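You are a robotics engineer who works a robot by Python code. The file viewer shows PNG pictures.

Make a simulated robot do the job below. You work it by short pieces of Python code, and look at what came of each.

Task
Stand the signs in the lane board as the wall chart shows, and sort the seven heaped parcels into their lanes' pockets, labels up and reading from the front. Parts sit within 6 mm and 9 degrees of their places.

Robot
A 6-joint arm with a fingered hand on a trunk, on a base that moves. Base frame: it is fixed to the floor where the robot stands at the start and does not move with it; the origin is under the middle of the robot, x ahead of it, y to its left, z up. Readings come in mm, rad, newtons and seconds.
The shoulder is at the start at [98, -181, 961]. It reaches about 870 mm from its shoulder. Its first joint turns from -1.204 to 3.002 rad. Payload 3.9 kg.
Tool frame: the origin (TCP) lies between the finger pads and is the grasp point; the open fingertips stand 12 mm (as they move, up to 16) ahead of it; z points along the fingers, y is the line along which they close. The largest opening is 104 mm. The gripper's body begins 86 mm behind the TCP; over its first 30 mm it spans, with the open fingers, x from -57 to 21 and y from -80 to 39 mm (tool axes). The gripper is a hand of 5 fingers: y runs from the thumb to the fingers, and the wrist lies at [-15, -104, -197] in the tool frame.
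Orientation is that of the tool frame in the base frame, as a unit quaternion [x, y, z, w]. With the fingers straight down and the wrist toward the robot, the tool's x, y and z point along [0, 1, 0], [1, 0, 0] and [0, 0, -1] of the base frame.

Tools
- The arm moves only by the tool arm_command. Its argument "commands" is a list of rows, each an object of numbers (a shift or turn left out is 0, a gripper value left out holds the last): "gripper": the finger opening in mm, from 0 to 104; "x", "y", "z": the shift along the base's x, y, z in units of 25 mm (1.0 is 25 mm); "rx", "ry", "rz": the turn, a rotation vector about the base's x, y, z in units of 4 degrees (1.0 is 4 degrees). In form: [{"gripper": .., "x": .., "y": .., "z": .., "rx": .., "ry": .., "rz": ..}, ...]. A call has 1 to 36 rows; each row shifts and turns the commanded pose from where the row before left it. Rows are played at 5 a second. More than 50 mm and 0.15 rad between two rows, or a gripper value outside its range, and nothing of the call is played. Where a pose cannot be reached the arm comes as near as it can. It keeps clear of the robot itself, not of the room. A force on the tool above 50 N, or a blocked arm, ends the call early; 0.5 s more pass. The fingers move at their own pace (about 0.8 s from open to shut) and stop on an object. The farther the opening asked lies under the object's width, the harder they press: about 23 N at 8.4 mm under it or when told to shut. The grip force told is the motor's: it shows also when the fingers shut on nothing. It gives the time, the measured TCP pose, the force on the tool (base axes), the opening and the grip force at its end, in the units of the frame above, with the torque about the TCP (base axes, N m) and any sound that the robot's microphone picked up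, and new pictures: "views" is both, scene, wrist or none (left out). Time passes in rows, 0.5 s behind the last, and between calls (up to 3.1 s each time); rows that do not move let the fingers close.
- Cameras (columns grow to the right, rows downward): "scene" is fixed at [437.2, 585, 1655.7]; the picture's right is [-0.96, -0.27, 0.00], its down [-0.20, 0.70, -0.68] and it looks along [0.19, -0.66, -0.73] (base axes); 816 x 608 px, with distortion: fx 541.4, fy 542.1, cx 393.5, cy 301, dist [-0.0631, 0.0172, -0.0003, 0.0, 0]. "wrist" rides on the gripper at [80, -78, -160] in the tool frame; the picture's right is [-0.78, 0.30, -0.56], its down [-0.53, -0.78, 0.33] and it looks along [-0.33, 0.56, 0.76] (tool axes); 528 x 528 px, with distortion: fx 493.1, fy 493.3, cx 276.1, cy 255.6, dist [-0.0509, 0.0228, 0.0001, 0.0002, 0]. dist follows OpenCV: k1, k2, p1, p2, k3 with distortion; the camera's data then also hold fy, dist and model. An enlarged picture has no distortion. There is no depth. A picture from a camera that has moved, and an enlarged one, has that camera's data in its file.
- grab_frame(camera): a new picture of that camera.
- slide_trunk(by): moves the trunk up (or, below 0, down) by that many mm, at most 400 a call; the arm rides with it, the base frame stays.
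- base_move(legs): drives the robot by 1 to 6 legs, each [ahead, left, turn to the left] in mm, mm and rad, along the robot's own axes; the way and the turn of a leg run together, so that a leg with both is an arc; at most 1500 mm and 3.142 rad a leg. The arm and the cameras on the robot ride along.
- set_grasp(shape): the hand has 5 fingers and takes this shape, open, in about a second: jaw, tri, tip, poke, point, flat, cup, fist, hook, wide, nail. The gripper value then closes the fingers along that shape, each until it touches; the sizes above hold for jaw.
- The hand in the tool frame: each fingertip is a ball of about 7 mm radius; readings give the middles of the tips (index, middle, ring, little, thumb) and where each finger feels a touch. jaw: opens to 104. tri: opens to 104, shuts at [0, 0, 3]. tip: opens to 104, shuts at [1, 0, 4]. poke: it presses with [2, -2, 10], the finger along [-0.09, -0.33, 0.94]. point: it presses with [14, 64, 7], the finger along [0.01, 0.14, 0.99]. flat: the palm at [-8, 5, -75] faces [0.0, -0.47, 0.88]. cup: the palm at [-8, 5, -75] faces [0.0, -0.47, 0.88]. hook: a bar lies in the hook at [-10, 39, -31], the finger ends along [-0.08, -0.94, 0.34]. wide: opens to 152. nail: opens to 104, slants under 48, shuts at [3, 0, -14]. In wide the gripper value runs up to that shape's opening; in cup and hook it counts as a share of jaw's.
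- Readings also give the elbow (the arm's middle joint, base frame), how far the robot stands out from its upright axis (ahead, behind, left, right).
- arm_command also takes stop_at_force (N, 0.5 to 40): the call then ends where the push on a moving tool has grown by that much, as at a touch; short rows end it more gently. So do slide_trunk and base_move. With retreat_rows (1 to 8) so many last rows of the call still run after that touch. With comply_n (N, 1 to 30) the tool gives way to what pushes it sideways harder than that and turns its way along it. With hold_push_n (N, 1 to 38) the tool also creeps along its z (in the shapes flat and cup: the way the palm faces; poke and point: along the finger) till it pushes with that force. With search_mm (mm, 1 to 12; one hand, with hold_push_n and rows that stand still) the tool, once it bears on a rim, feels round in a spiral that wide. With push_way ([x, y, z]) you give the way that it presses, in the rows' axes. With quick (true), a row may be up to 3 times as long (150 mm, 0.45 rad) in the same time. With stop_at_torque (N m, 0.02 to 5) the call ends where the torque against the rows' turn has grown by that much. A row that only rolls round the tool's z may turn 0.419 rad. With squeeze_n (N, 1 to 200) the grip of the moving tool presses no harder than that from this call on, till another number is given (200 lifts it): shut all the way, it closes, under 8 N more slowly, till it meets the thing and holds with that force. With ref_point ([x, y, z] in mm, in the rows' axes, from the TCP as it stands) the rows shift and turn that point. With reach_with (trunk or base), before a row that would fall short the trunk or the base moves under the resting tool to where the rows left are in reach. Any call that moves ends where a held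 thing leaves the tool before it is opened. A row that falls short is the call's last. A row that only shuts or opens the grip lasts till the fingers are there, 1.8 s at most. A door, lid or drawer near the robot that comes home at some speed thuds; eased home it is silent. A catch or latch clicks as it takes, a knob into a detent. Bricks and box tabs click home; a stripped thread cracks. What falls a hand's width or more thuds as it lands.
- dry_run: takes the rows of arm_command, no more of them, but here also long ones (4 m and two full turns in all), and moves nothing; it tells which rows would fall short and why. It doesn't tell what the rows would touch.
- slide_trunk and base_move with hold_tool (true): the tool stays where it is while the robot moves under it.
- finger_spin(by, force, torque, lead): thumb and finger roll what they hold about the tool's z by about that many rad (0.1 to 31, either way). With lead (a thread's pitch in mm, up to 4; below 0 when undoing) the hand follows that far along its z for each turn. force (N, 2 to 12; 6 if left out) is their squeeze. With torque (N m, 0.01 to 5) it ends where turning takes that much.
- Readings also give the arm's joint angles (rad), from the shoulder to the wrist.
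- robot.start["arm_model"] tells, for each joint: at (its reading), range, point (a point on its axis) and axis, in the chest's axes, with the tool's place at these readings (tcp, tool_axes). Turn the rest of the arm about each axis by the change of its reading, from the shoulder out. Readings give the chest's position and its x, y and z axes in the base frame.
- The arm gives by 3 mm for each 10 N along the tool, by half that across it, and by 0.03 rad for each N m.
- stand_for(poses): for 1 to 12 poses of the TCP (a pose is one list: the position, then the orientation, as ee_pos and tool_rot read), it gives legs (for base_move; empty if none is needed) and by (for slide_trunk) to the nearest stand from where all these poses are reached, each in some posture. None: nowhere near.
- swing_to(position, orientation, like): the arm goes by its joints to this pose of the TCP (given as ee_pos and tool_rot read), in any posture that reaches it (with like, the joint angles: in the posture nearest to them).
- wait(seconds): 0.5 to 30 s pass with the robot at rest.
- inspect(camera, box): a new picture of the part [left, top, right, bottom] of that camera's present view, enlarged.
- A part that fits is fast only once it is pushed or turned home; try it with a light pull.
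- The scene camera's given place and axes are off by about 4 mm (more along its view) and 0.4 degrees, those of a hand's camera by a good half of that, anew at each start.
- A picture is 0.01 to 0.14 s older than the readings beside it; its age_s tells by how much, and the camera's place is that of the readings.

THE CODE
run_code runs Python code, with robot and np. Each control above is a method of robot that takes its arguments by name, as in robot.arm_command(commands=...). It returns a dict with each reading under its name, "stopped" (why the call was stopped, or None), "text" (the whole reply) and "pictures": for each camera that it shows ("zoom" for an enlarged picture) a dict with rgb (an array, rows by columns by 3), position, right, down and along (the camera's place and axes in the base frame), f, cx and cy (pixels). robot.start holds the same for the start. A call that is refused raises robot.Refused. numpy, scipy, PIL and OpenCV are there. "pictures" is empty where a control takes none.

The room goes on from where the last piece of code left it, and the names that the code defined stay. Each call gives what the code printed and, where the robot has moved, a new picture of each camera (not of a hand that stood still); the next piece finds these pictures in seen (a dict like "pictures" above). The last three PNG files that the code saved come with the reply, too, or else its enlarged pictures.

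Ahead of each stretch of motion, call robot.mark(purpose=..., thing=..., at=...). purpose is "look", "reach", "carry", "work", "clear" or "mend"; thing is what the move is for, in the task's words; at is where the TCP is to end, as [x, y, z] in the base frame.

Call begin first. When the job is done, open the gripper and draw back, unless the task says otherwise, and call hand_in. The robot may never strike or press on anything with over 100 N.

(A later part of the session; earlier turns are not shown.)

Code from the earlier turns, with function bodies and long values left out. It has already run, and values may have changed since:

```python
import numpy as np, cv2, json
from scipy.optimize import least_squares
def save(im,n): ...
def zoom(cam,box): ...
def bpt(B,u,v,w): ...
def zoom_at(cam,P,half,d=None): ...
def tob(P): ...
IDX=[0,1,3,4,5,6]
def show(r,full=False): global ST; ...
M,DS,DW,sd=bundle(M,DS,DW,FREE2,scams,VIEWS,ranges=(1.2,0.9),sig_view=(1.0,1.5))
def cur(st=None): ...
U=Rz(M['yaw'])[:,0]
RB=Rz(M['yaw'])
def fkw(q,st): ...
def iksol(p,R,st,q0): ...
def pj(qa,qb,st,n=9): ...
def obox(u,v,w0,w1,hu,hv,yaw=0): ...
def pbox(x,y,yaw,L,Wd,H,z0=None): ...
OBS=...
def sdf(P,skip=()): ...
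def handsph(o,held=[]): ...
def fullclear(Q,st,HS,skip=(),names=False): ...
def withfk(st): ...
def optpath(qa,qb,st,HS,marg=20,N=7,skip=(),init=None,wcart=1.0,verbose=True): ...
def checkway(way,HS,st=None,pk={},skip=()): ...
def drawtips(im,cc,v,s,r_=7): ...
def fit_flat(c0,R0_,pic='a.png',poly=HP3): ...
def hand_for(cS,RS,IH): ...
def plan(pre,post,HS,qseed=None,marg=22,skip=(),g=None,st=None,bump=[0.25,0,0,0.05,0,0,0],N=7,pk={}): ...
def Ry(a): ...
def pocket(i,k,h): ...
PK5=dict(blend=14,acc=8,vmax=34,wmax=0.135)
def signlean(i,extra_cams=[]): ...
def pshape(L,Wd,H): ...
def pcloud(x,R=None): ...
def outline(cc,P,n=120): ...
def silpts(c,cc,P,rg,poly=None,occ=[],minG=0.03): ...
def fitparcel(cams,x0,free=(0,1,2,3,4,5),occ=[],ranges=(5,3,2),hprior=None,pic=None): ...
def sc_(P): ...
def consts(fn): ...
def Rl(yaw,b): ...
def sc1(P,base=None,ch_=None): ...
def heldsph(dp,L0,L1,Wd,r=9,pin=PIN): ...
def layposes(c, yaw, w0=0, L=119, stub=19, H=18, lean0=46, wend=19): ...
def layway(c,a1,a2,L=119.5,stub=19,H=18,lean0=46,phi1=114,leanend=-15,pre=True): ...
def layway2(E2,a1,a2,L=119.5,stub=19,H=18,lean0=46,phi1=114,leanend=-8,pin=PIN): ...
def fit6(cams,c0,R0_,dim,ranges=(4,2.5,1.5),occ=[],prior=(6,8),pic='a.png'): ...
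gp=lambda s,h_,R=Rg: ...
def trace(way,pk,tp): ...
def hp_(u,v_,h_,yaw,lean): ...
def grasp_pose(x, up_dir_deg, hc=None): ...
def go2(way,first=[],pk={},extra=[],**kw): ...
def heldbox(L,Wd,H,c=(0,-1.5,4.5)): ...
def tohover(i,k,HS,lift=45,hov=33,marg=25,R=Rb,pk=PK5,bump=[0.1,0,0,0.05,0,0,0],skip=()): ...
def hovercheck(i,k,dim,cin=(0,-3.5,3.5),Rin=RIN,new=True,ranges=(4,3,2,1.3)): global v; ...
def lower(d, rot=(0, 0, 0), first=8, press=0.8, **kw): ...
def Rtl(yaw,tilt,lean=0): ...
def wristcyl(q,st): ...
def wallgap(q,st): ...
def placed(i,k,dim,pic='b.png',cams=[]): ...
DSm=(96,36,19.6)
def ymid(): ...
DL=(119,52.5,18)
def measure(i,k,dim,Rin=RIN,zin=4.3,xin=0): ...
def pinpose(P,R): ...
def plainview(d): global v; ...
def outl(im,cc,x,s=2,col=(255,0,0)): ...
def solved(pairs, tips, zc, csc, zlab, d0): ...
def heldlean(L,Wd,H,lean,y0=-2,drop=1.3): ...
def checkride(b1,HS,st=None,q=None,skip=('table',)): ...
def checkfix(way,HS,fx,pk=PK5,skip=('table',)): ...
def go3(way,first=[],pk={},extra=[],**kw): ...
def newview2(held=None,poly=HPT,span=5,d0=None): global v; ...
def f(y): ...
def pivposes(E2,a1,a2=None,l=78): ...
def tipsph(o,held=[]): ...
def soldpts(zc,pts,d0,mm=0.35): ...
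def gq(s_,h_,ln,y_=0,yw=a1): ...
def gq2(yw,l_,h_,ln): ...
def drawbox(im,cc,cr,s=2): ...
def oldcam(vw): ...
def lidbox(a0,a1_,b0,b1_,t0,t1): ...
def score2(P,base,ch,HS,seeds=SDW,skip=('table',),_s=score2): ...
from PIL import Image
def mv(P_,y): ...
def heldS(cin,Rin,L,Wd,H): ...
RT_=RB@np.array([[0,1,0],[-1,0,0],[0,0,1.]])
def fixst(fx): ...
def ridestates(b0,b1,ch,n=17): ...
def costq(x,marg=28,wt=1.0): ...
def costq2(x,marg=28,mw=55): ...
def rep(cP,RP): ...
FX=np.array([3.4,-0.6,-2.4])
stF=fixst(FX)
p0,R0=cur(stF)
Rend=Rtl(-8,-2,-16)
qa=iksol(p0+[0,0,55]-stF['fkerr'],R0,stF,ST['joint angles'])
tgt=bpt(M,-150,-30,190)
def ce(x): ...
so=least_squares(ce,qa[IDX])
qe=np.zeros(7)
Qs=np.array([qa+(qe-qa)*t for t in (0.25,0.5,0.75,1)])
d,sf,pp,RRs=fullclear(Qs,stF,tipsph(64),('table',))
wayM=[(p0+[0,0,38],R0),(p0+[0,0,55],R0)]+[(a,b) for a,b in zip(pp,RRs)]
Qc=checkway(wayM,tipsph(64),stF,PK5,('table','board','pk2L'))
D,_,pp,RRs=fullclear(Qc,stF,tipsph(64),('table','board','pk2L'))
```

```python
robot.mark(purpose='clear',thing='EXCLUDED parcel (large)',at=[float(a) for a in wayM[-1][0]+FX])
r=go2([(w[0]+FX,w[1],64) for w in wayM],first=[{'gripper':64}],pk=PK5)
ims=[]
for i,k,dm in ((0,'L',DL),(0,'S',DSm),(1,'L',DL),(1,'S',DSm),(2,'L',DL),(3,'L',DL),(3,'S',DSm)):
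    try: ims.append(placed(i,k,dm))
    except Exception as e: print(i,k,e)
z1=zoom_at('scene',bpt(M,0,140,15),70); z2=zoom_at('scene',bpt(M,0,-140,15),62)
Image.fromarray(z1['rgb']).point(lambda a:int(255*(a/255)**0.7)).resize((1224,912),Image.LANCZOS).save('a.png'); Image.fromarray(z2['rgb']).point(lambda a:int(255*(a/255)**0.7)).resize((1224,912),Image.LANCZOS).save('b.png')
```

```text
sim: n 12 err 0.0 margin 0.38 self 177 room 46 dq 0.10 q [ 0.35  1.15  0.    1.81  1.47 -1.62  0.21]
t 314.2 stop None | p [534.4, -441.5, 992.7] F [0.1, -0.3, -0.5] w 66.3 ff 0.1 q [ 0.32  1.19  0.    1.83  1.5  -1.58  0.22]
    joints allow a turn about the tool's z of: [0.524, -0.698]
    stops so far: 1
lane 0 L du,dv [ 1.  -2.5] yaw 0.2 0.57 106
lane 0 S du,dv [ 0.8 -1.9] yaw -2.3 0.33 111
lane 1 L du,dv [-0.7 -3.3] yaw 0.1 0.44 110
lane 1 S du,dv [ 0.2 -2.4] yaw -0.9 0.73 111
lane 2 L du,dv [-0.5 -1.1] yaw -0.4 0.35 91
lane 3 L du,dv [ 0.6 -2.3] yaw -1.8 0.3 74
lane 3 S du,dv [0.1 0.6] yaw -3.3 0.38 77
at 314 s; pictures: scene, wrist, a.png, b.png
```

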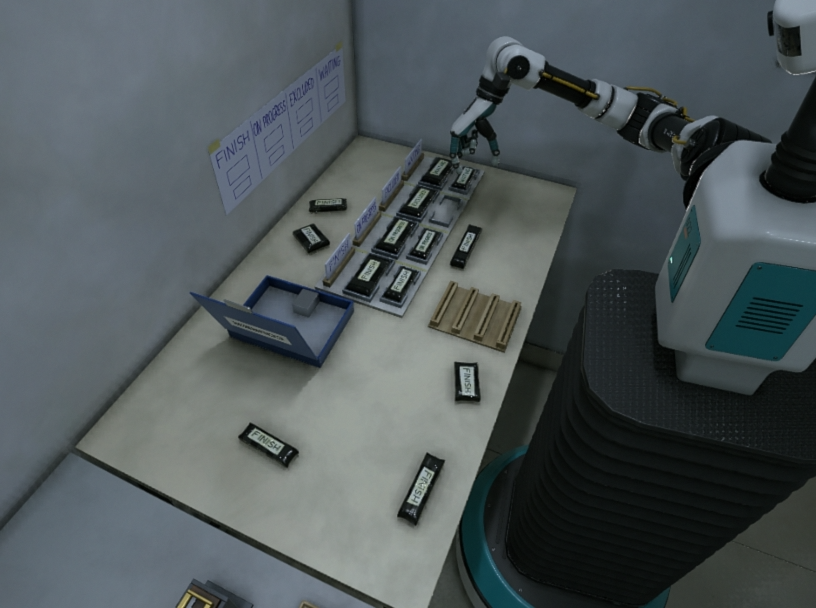

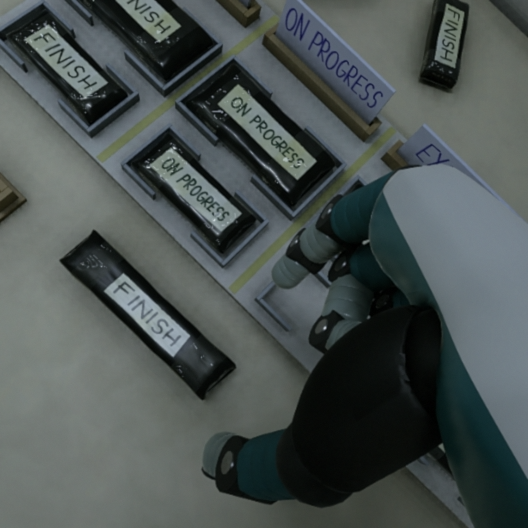

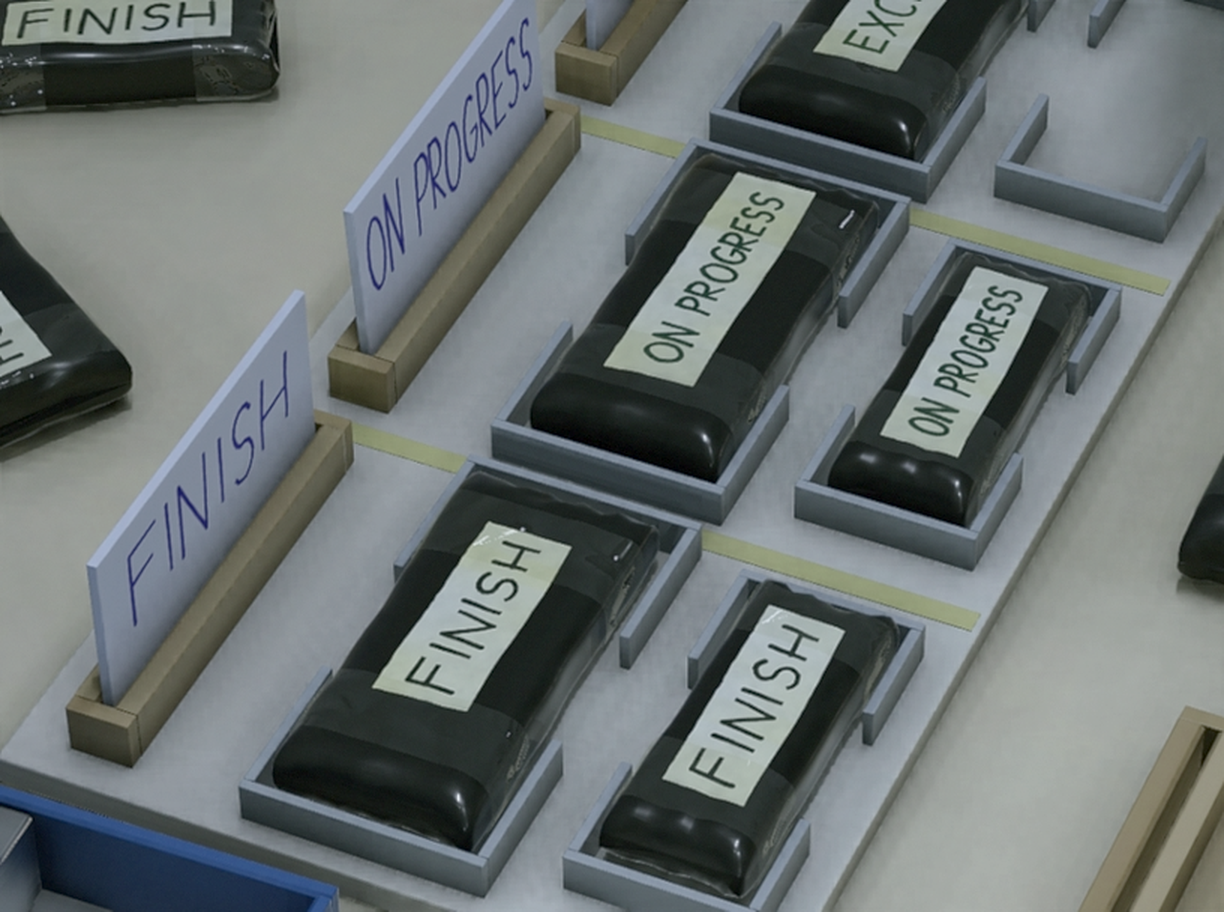

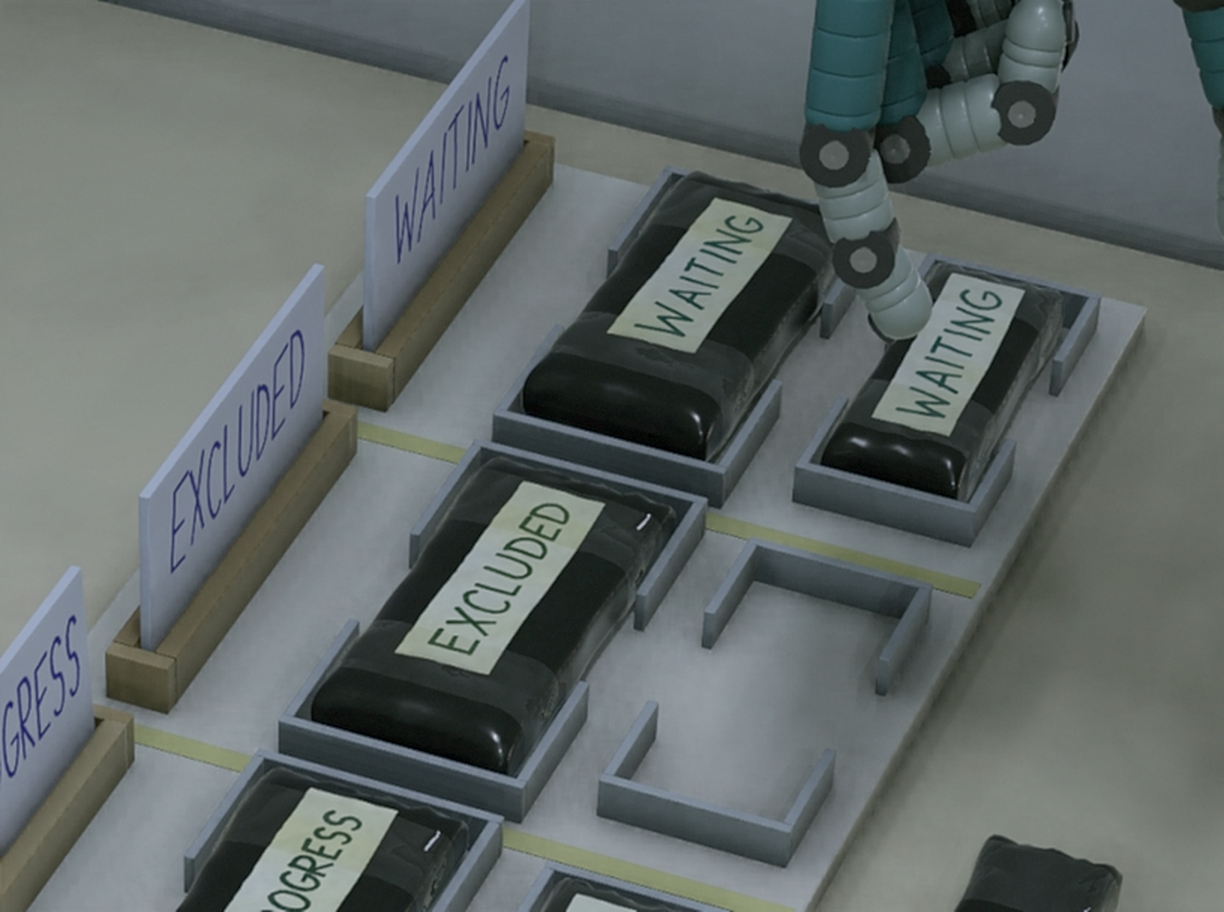

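```python
ims=[signlean(i) for i in range(4)]
sc=robot.grab_frame(camera='scene')['pictures']['scene']['rgb']; s0=robot.start['pictures']['scene']['rgb']
both=np.hstack([s0[100:608,60:600],sc[100:608,60:600]]); Image.fromarray(both).point(lambda a:int(255*(a/255)**0.75)).resize((1728,813),Image.LANCZOS).save('a.png')
zch=zoom('scene',[190,30,430,230]); Image.fromarray(zch['rgb']).point(lambda a:int(255*(a/255)**0.7)).save('b.png')
save(np.hstack(ims),'c.png')
```

```text
sign 0 foot du,dv -0.6 0.9 lean 0.1 yaw 0.2
sign 1 foot du,dv -0.6 0.8 lean 3.1 yaw 0.1
sign 2 foot du,dv -0.2 1.0 lean -0.1 yaw 0.2
sign 3 foot du,dv -0.3 -0.7 lean 0.3 yaw 0.1
at 314 s; pictures: a.png, b.png, c.png
```

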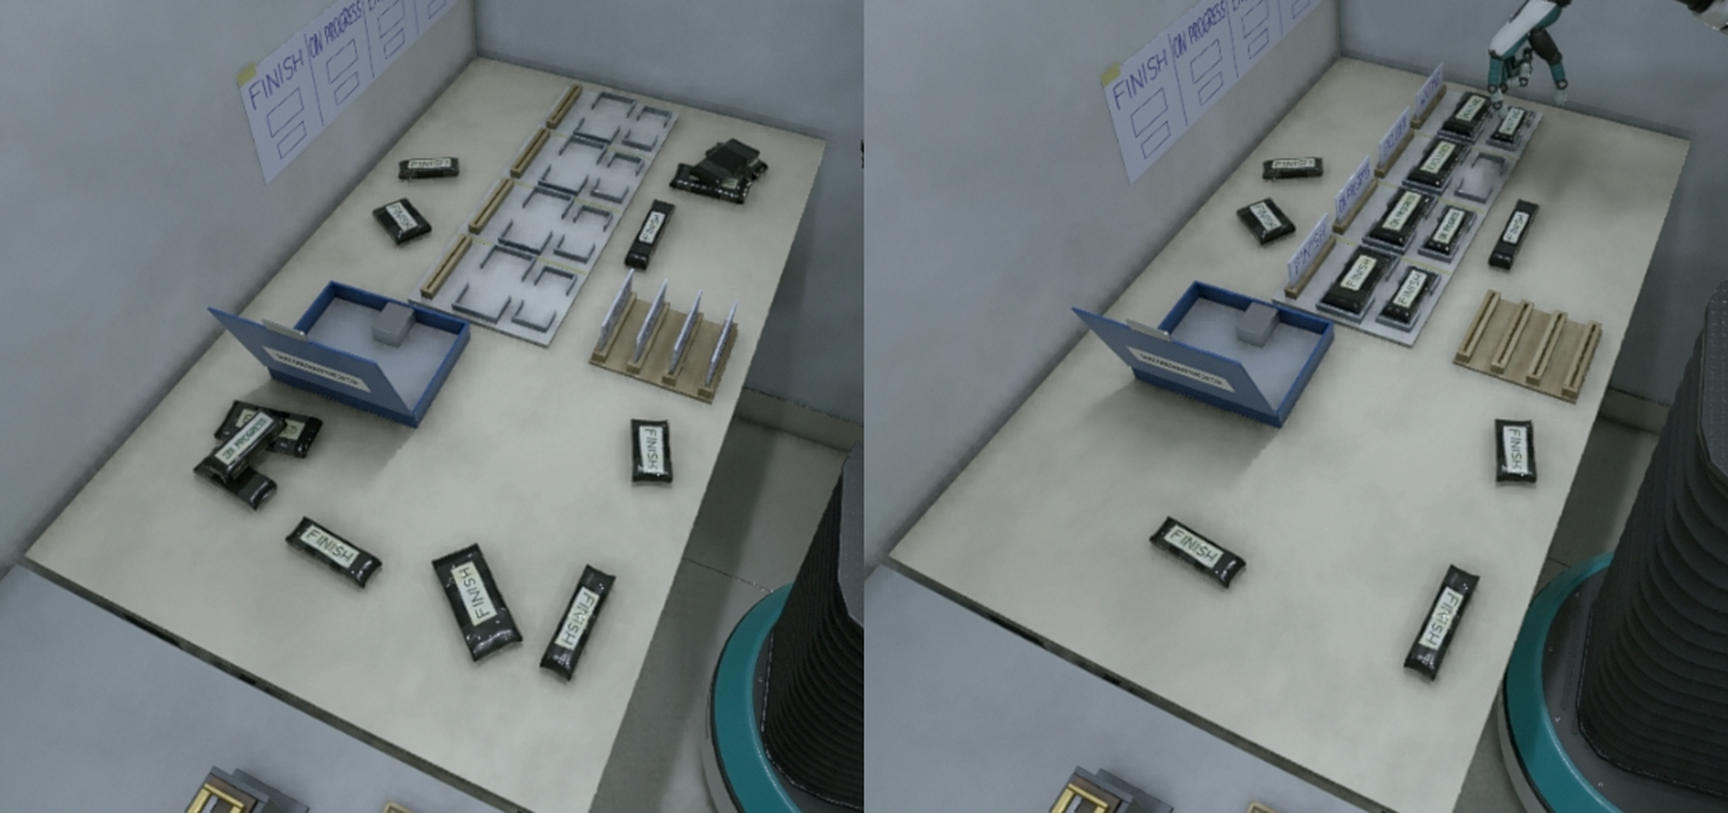

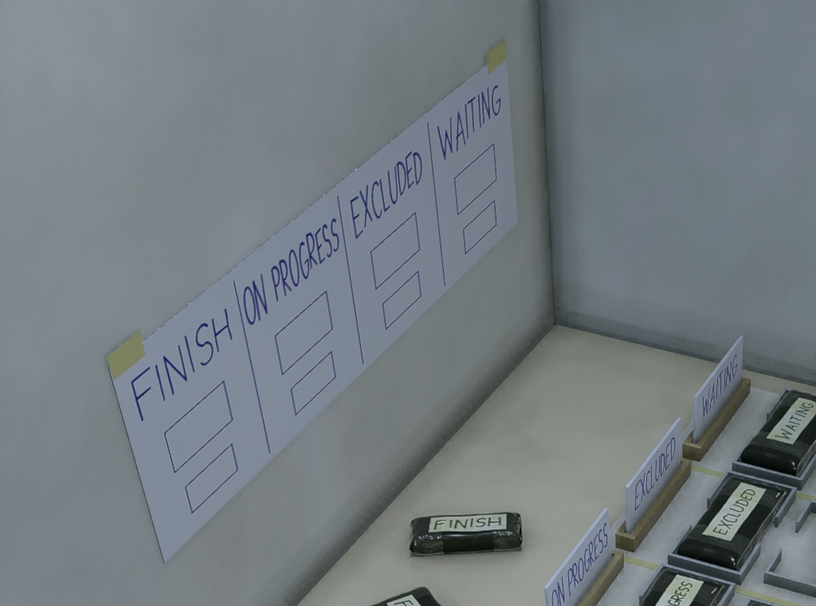

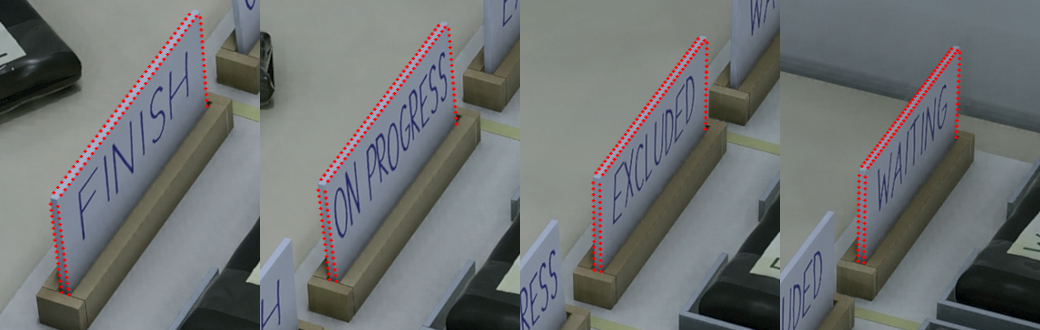

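Request:
hand_in()

```text
Handed in.
```

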